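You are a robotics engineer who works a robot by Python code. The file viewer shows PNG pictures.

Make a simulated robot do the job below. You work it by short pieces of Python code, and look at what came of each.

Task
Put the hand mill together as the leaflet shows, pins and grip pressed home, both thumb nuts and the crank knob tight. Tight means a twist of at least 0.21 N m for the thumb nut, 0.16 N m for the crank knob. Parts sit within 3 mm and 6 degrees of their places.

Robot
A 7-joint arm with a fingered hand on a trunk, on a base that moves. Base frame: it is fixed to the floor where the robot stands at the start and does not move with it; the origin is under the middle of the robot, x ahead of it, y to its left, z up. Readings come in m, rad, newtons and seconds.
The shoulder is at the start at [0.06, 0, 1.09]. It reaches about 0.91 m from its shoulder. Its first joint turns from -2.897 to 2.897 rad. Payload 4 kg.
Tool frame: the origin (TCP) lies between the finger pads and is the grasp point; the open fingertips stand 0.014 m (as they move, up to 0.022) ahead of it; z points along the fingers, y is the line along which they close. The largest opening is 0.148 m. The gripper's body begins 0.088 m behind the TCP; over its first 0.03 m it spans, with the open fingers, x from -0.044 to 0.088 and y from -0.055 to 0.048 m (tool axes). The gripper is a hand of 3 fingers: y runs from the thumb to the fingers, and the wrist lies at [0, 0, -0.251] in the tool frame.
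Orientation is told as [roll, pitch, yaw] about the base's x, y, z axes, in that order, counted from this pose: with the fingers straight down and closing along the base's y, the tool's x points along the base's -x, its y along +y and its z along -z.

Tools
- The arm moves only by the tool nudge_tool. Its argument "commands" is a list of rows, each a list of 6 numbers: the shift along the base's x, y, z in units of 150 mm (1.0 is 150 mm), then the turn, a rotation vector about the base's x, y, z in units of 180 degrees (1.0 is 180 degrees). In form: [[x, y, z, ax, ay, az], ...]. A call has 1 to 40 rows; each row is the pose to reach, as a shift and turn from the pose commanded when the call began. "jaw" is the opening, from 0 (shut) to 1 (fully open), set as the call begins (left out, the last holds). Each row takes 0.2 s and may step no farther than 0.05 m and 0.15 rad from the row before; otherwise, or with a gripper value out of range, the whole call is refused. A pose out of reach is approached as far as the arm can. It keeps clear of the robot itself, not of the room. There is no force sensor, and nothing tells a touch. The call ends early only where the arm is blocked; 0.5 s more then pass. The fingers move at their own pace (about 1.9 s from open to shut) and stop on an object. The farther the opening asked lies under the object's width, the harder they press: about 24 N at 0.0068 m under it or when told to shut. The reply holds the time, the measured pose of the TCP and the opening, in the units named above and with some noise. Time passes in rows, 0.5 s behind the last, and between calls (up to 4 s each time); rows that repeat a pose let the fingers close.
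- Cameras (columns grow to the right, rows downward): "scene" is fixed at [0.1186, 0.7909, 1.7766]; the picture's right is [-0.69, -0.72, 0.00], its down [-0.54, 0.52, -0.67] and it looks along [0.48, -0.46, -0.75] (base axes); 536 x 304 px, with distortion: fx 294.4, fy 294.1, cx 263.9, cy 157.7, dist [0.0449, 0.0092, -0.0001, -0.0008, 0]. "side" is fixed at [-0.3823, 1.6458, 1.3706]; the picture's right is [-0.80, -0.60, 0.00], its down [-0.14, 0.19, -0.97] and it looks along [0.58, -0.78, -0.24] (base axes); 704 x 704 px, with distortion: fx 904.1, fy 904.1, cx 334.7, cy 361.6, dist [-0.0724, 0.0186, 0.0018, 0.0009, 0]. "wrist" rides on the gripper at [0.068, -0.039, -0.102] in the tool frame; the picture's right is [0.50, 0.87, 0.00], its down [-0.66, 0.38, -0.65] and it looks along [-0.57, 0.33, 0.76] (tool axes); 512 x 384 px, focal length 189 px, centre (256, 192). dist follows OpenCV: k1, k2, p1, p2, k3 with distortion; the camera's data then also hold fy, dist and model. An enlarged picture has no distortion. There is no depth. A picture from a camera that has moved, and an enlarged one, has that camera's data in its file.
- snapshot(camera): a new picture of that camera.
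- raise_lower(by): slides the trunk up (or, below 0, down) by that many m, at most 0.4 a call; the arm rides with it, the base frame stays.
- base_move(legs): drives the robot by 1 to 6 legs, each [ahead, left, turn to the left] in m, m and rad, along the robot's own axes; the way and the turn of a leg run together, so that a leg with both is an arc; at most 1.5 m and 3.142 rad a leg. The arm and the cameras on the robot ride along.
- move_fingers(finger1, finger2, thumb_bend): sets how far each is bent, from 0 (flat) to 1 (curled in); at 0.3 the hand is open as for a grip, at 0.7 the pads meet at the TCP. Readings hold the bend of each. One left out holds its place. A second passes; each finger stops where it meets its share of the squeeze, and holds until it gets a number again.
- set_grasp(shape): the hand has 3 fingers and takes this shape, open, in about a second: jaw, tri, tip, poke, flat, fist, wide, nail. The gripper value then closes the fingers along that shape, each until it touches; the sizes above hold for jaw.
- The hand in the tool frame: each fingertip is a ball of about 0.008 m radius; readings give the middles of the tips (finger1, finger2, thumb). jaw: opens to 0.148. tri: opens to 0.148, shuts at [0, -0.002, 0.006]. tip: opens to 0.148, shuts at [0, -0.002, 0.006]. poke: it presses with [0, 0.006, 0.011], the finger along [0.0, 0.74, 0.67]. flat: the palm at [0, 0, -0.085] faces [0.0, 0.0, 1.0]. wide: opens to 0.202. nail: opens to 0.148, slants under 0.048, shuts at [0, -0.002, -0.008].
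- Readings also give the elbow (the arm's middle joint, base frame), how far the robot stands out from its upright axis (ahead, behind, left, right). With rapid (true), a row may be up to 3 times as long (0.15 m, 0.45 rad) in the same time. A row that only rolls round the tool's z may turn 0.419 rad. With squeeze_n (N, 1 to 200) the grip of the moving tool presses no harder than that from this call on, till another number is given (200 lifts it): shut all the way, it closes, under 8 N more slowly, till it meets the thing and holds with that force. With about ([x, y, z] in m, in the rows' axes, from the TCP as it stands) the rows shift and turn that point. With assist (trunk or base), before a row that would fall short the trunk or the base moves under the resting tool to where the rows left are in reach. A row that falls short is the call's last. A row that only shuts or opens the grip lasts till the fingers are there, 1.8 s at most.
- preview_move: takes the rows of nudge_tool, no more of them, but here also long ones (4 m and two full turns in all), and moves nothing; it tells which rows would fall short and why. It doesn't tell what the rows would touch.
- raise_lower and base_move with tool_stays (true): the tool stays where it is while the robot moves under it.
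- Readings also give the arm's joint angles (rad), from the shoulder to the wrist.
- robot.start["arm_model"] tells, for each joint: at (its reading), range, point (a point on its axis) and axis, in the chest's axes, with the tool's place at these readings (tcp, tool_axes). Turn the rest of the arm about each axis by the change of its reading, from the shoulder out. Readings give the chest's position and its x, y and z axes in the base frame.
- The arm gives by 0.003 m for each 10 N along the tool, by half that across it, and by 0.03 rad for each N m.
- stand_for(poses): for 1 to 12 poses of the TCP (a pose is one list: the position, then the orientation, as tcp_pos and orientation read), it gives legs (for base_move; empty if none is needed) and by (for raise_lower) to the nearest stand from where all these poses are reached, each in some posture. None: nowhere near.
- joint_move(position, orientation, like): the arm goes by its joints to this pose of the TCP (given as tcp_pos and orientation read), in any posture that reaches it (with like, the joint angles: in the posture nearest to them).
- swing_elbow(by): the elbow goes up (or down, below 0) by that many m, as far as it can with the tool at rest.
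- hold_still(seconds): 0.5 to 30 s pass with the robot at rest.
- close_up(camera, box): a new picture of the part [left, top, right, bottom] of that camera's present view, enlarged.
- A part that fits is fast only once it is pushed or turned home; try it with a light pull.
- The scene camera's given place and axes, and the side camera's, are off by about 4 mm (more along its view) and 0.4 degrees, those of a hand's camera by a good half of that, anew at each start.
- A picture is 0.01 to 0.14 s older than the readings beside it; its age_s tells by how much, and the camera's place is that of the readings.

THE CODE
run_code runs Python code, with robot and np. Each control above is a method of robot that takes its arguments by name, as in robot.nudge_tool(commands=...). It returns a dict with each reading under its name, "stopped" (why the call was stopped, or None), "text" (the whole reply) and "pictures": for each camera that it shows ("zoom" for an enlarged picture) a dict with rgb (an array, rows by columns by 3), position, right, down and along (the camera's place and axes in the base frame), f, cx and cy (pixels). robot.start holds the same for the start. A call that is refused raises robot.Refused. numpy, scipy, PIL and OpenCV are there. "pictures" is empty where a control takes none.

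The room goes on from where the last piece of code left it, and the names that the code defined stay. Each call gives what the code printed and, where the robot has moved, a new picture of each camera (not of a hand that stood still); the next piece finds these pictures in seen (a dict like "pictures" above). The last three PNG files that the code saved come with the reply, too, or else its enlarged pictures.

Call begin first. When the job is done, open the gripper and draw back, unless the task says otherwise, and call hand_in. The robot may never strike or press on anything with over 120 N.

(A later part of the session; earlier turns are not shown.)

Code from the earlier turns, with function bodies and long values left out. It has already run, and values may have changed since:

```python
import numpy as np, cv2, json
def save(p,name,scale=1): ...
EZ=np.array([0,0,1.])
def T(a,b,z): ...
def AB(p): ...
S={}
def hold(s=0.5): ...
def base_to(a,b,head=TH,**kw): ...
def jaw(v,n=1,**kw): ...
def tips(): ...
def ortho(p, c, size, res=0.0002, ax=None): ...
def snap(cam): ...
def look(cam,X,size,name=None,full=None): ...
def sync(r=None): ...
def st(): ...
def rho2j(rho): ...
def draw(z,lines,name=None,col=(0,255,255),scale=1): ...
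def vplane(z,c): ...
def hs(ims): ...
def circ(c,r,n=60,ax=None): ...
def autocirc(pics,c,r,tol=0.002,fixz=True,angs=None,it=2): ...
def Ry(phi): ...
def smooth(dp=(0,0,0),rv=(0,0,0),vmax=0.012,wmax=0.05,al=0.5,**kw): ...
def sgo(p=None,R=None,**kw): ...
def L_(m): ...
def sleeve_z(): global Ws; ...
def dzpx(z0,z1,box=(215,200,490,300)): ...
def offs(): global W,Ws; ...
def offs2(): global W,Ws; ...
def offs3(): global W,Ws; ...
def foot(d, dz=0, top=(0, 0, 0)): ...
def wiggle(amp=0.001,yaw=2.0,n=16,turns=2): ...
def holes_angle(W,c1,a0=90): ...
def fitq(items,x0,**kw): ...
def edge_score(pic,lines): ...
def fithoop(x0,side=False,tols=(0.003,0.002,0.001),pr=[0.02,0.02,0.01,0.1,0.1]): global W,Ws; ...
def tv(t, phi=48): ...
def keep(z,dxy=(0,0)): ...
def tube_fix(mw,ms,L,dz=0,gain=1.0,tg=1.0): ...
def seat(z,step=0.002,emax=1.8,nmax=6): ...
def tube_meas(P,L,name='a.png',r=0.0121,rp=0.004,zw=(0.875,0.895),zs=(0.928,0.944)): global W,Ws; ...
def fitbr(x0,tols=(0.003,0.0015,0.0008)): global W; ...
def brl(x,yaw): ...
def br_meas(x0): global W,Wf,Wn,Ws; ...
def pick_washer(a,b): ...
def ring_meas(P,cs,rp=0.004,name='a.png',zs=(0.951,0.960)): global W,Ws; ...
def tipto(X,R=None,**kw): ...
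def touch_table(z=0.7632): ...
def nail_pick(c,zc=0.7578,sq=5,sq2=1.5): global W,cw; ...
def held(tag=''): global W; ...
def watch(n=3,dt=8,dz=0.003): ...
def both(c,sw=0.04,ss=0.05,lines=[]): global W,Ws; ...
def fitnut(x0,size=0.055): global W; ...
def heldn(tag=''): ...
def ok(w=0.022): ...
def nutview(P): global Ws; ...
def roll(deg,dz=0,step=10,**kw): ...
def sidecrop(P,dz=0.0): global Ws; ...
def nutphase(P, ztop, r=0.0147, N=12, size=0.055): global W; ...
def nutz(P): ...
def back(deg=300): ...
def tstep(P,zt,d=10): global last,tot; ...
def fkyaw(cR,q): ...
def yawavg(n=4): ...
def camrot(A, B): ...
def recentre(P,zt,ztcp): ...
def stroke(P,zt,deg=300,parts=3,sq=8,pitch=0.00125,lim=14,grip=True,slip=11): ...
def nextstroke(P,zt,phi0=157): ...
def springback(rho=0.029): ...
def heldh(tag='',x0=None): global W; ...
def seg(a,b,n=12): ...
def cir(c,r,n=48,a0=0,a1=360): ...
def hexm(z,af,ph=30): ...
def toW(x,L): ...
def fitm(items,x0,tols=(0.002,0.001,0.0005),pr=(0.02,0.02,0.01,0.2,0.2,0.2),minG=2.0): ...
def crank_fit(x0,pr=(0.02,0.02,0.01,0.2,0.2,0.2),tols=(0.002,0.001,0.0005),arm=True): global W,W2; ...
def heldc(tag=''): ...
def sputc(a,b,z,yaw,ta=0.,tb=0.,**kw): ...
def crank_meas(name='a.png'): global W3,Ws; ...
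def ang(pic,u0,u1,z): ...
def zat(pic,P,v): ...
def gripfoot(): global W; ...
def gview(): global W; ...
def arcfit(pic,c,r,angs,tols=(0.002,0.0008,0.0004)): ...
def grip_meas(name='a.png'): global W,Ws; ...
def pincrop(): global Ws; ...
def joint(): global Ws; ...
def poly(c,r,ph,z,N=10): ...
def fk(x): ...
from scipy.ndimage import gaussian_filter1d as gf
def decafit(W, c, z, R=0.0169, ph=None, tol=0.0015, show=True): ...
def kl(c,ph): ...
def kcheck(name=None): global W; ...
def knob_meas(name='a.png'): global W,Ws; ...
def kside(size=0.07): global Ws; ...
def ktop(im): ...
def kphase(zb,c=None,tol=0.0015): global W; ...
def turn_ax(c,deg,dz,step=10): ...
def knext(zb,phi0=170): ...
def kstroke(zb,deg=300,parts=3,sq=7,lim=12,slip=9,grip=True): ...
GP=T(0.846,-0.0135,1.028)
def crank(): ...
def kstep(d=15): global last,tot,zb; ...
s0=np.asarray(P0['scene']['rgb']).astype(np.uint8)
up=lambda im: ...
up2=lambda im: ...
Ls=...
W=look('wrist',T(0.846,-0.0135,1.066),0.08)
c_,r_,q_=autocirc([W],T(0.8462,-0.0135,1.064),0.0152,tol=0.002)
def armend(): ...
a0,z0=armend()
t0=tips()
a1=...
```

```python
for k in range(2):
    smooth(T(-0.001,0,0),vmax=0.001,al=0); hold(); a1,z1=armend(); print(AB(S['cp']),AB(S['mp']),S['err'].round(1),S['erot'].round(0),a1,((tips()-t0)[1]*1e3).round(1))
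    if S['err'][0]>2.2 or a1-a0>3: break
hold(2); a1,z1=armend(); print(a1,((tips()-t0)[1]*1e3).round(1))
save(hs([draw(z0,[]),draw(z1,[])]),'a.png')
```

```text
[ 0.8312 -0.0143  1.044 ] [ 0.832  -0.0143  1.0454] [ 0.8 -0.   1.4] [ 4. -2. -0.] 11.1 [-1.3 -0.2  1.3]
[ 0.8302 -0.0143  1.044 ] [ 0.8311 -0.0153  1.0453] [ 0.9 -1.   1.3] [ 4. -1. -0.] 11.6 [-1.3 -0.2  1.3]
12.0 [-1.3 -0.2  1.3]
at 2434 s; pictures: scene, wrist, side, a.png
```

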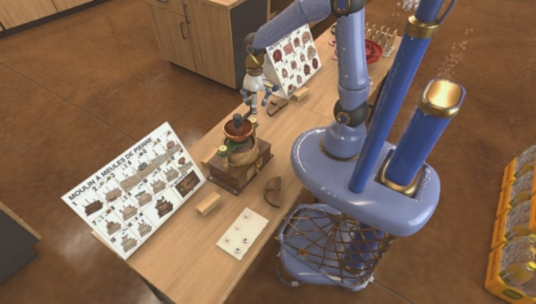

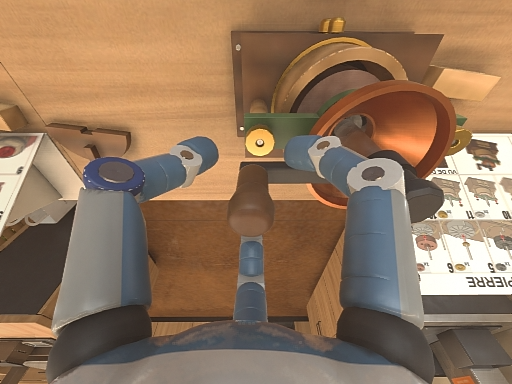

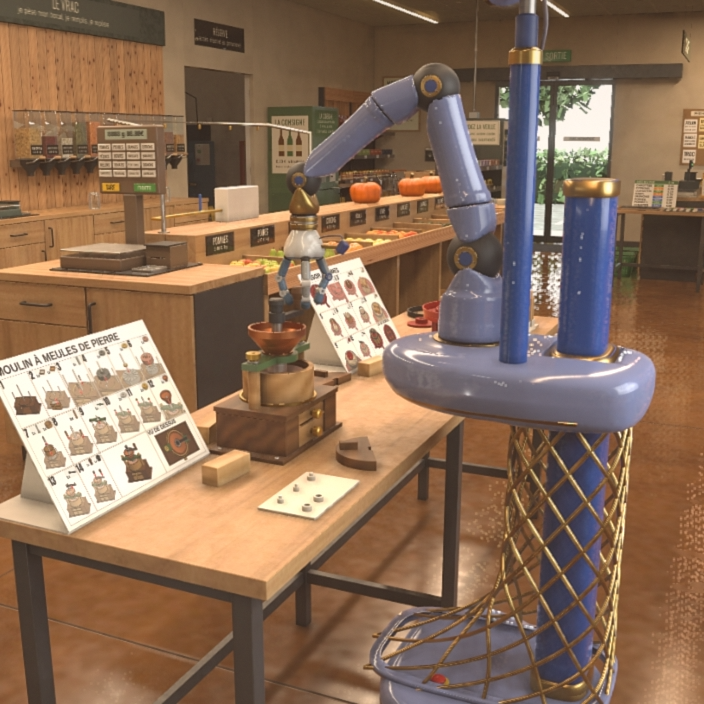

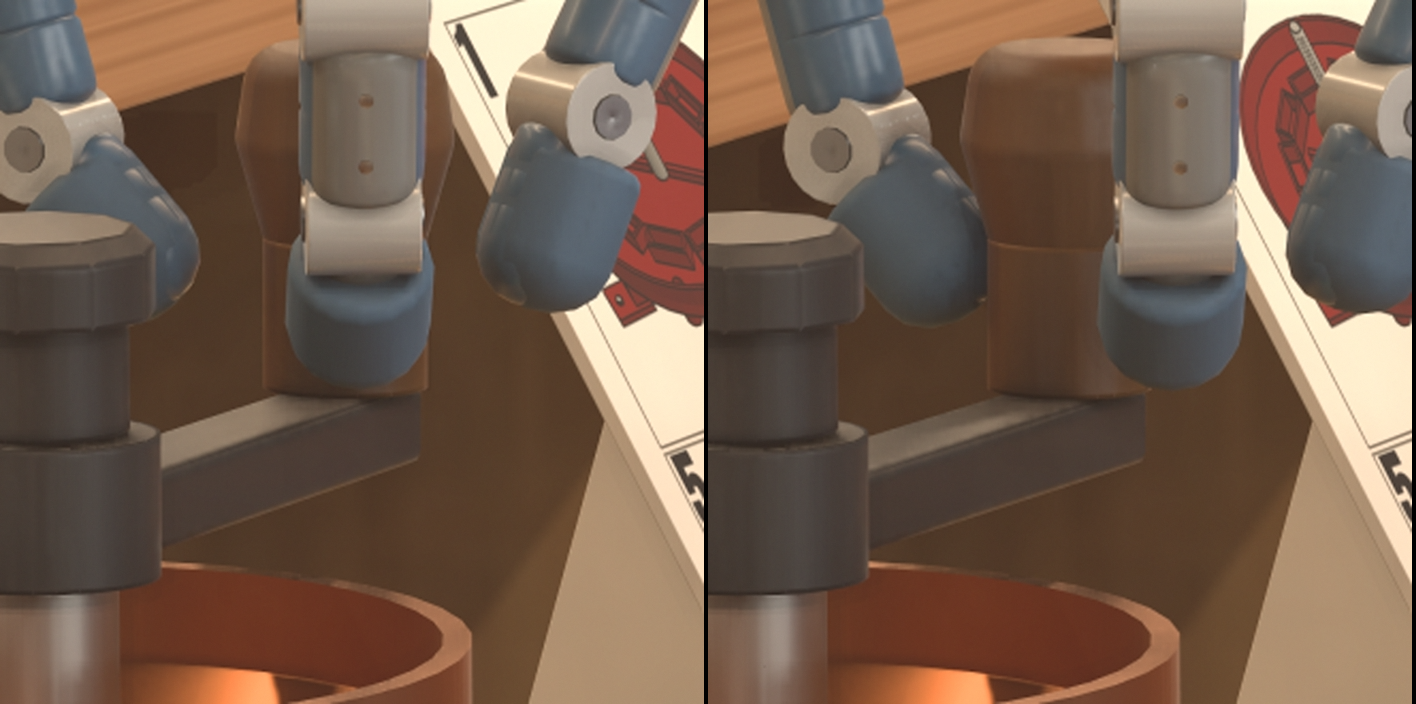

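```python
for k in range(3):
    smooth(T(-0.0009,0,0),vmax=0.001,al=0); hold(1.0); a1,z1=armend(); print(AB(S['cp']),AB(S['mp']),S['err'].round(1),S['erot'].round(0),a1,((tips()-t0)[1]*1e3).round(1))
    if S['err'][0]>2.5 or a1>13.4: break
smooth(T(0.012,0,0),vmax=0.003,al=0); hold(1.0); a1,z1=armend(); print('released',a1,AB(S['mp'])); hold(3); a1,z1=armend(); print('later',a1)
save(hs([draw(z0,[]),draw(z1,[])]),'a.png')
```

```text
[ 0.8293 -0.0143  1.044 ] [ 0.8293 -0.0149  1.0439] [ 0.  -0.6 -0.1] [ 4. -0. -2.] 12.6 [-1.3 -0.2  1.3]
[ 0.8284 -0.0143  1.044 ] [ 0.8286 -0.0146  1.0445] [ 0.2 -0.3  0.5] [ 4.  0. -3.] 13.4 [-1.   1.2  1.7]
[ 0.8275 -0.0143  1.044 ] [ 0.8285 -0.0146  1.0444] [ 1.  -0.3  0.4] [ 4. -1. -2.] 13.8 [-1.   1.2  1.7]
released 13.8 [ 0.8398 -0.0139  1.0435]
later 13.8
at 2445 s; pictures: scene, wrist, side, a.png
```

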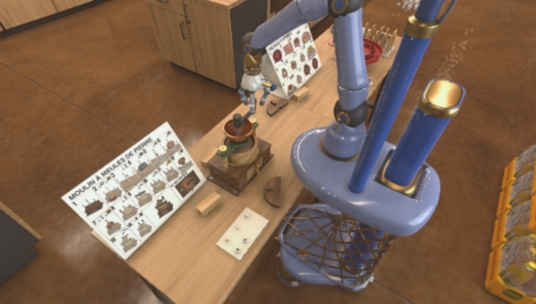

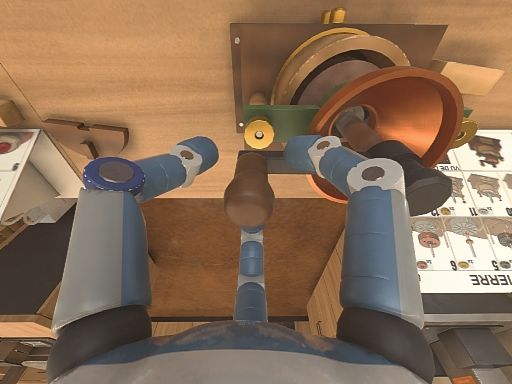

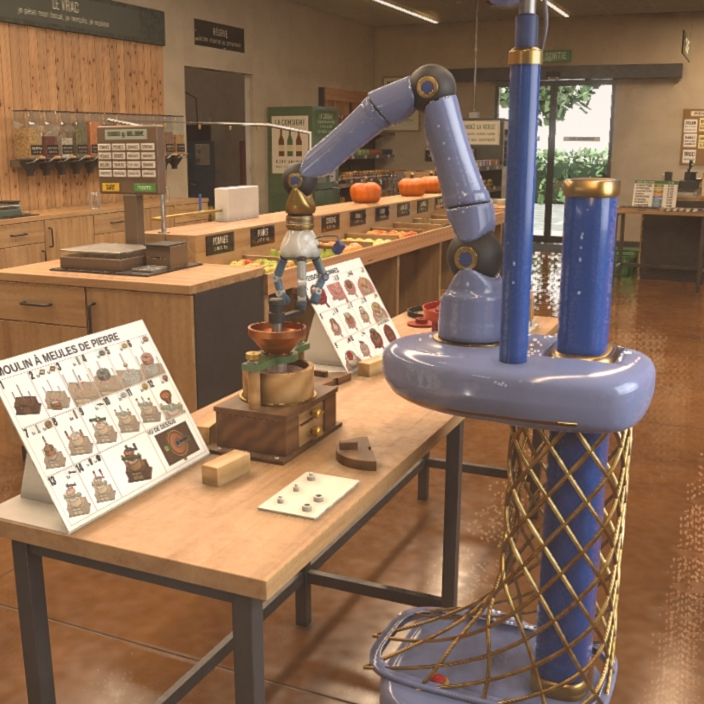

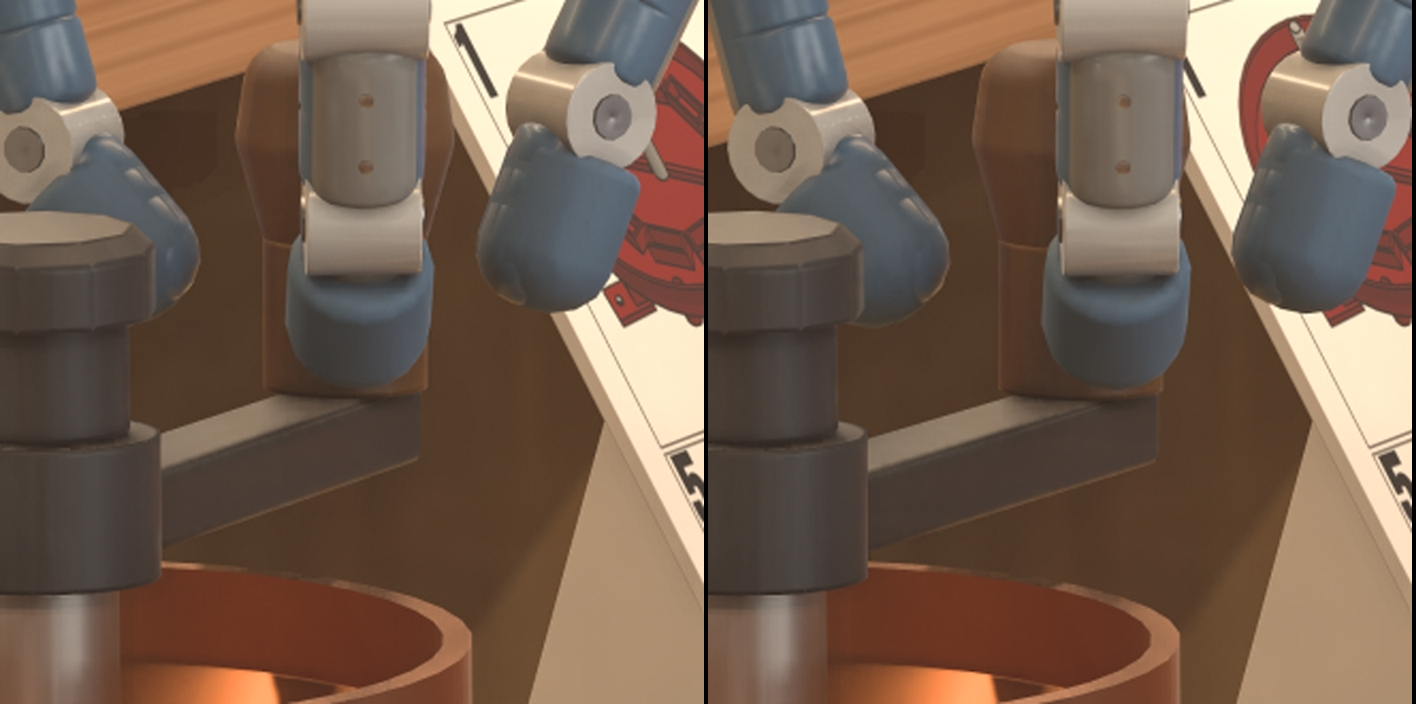

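```python
smooth(T(0.0015,0,0),vmax=0.002,al=0); smooth([0,0,0.075],vmax=0.01); jaw(0.8)
sgo(T(0.8413,-0.05,1.19),Ry(150),vmax=0.015,wmax=0.08); hold(); st()
W=look('wrist',T(0.8413,0.05,1.01),0.22)
Ls=[[T(0.8413,-0.04,0.9685),T(0.8413,0.22,0.9685)],circ(T(0.8413,-0.0078,0.9685),0.0147),circ(T(0.8416,0.0908,1.058),0.0169),circ(T(0.8413,-0.0135,1.064),0.0155)]
save(draw(W,Ls,scale=2.5),'a.png'); print(armend()[0])
Ws=look('side',T(0.8416,0.06,1.0),0.2); save(Ws,'b.png',1.5)
```

```text
t 2457.0 ab [ 0.8418 -0.0501  1.1896] err [ 0.5 -0.1 -0.4] [ 2. -3.  1.] yaw 1.048 w 0.1174 q [0.19, 0.028, 0.216, 1.792, -0.003, 1.318, -2.587]
13.8
at 2457 s; pictures: scene, wrist, side, a.png, b.png
```

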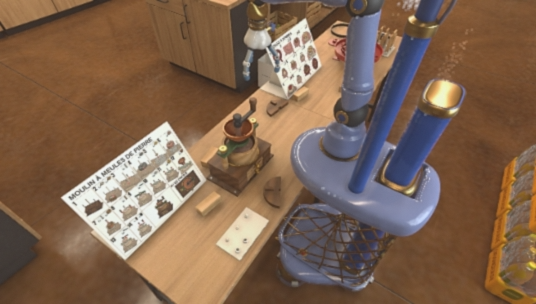

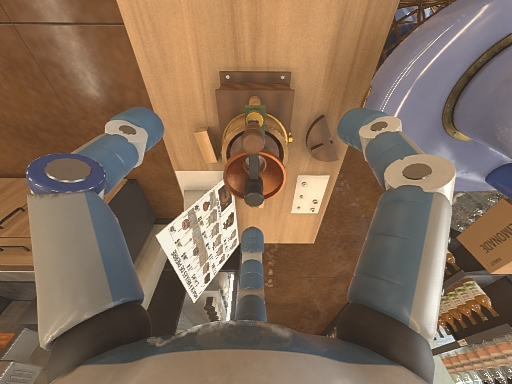

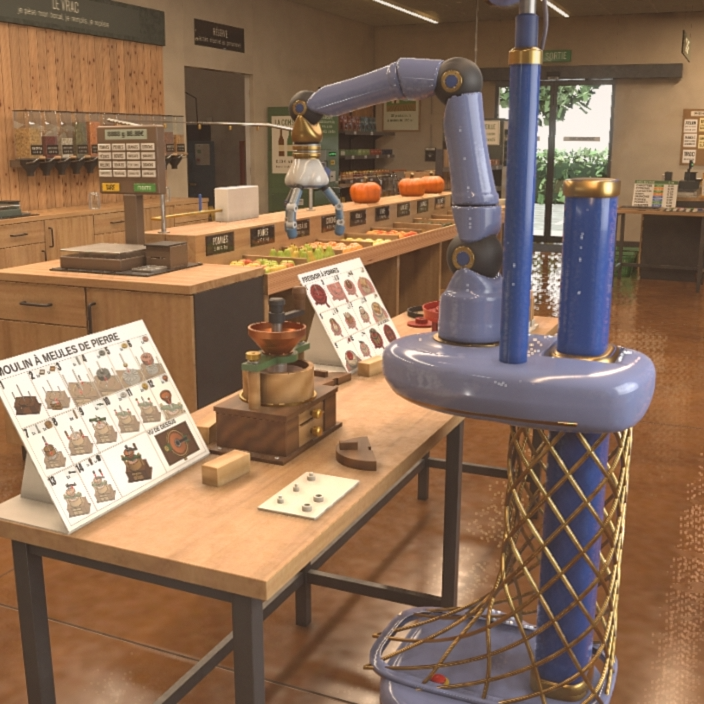

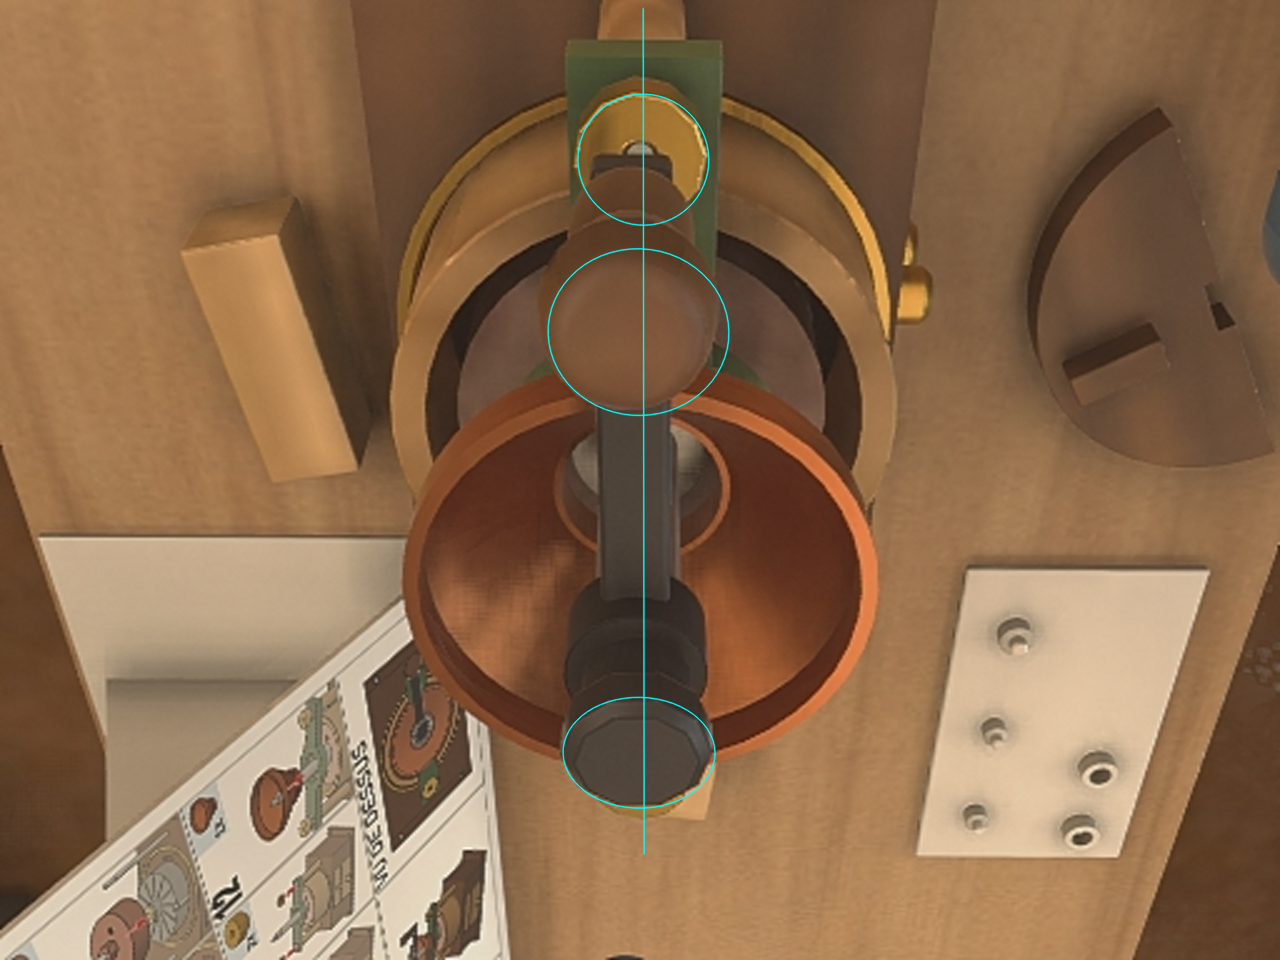

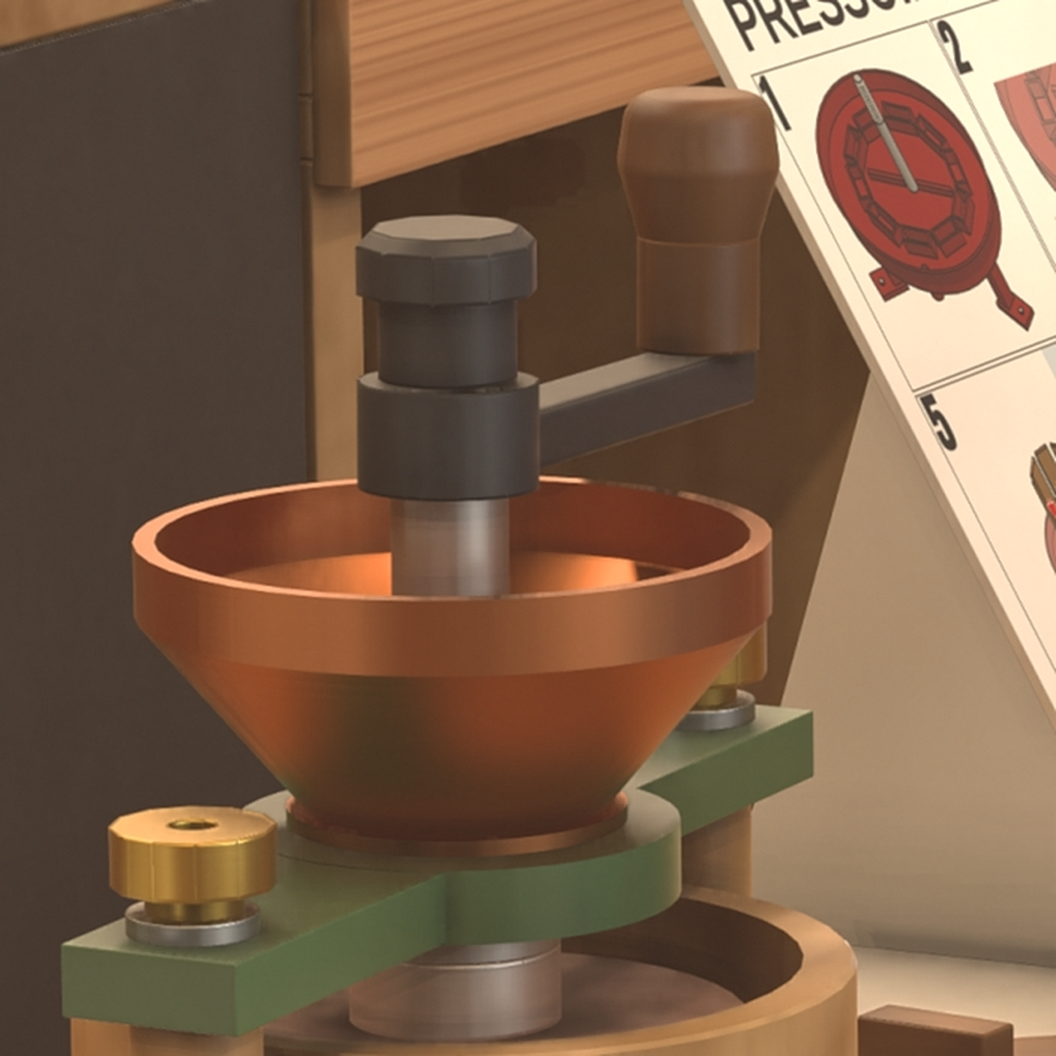

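```python
sgo(T(0.86,-0.14,1.22),Ry(90),vmax=0.02,wmax=0.1); jaw(1.0)
base_to(0.20,-0.06); hold(1.0); sync(); st()
s1=np.asarray(snap('scene')['rgb']).astype(np.uint8); save(hs([up(s0),up(s1)]),'b.png')
Ws=look('side',T(0.8416,0.0908,0.92),0.40); save(Ws,'a.png',1.4); print(armend()[0])
```

```text
base [ 0.2046 -0.0598  1.1499] [0.2157, -0.0136, 0.212] [0.531, 0.324, 0.324, 0.32]
t 2464.4 ab [ 0.8601 -0.1401  1.221 ] err [ 0.1 -0.1  1. ] [ 2. -1.  1.] yaw 0.001 w 0.1481 q [0.278, 0.099, 0.075, 1.616, -0.005, 1.426, -1.772]
13.8
at 2464 s; pictures: scene, wrist, side, b.png, a.png
```

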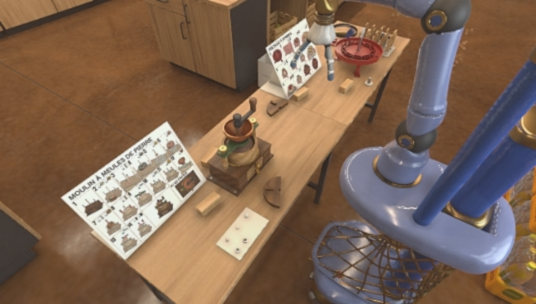

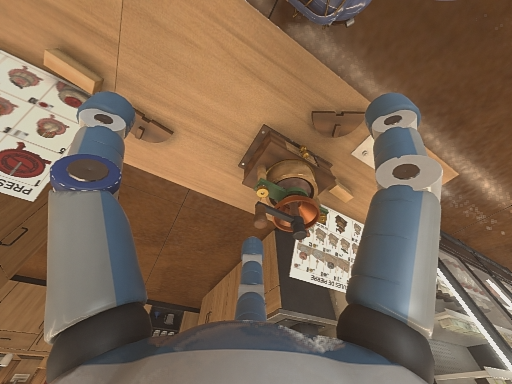

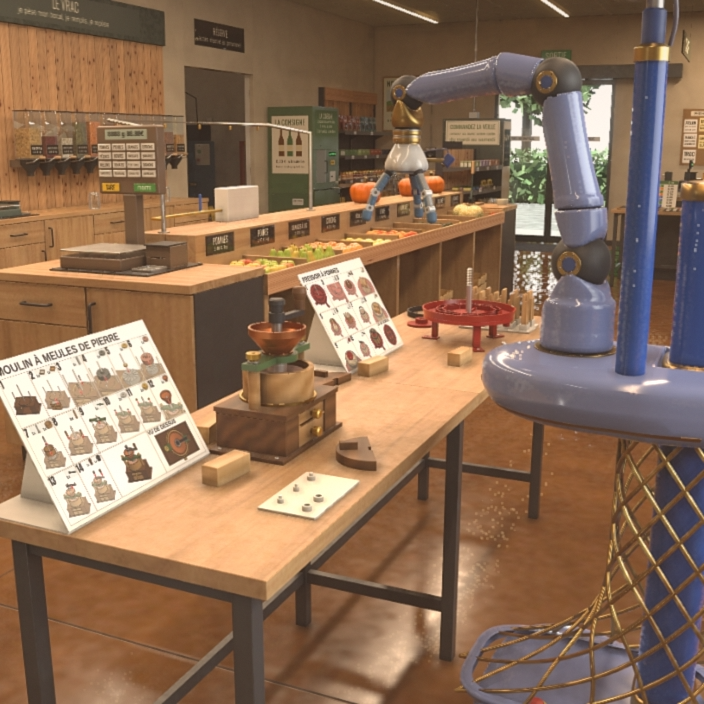

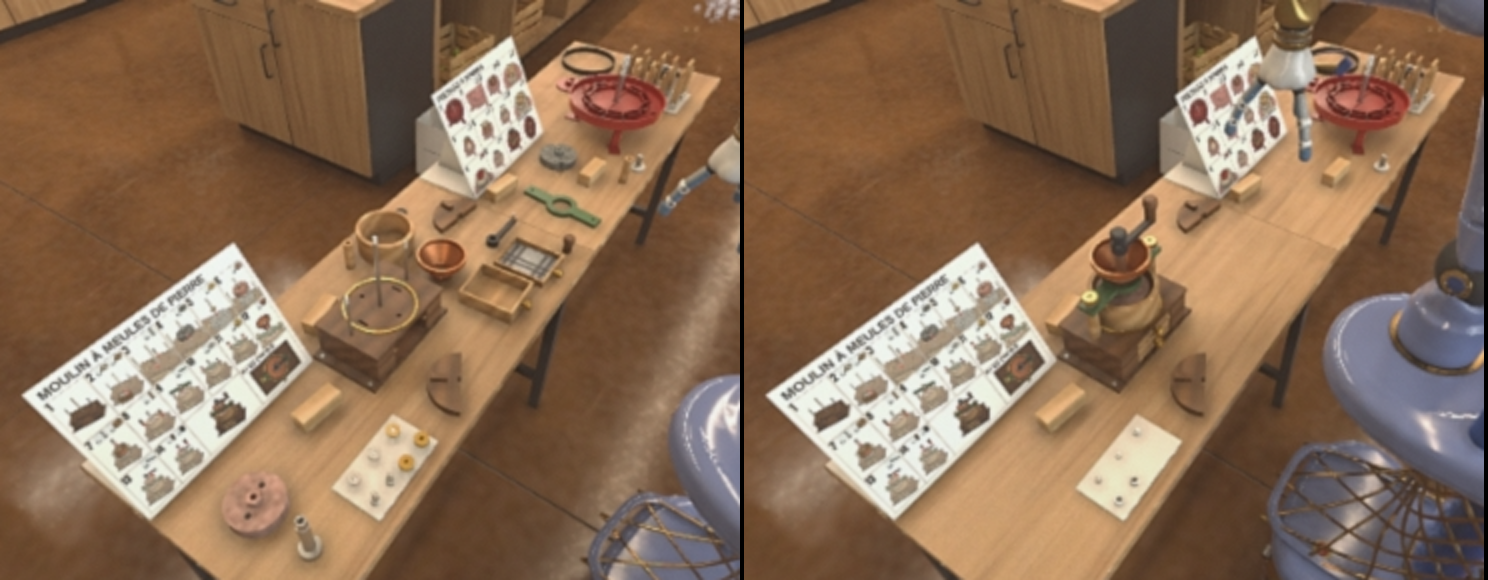

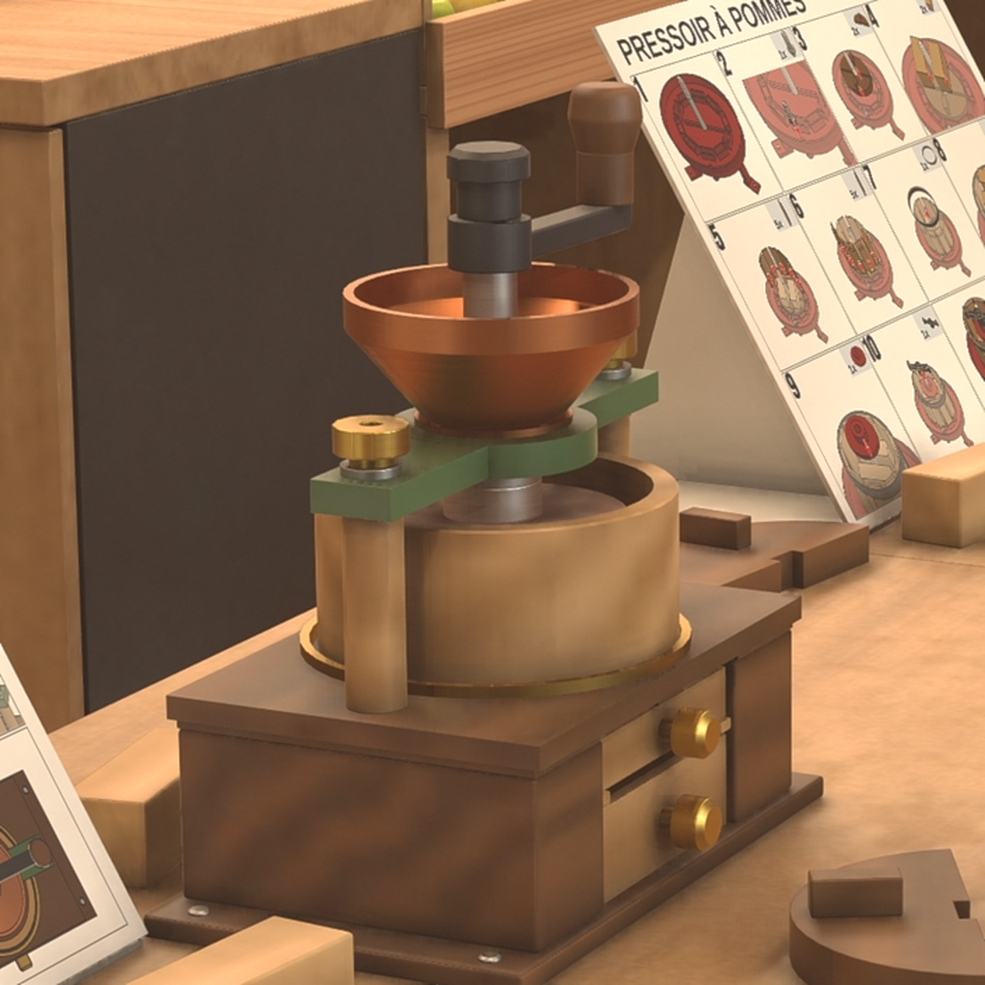

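Request:
hand_in()

```text
Handed in.
```

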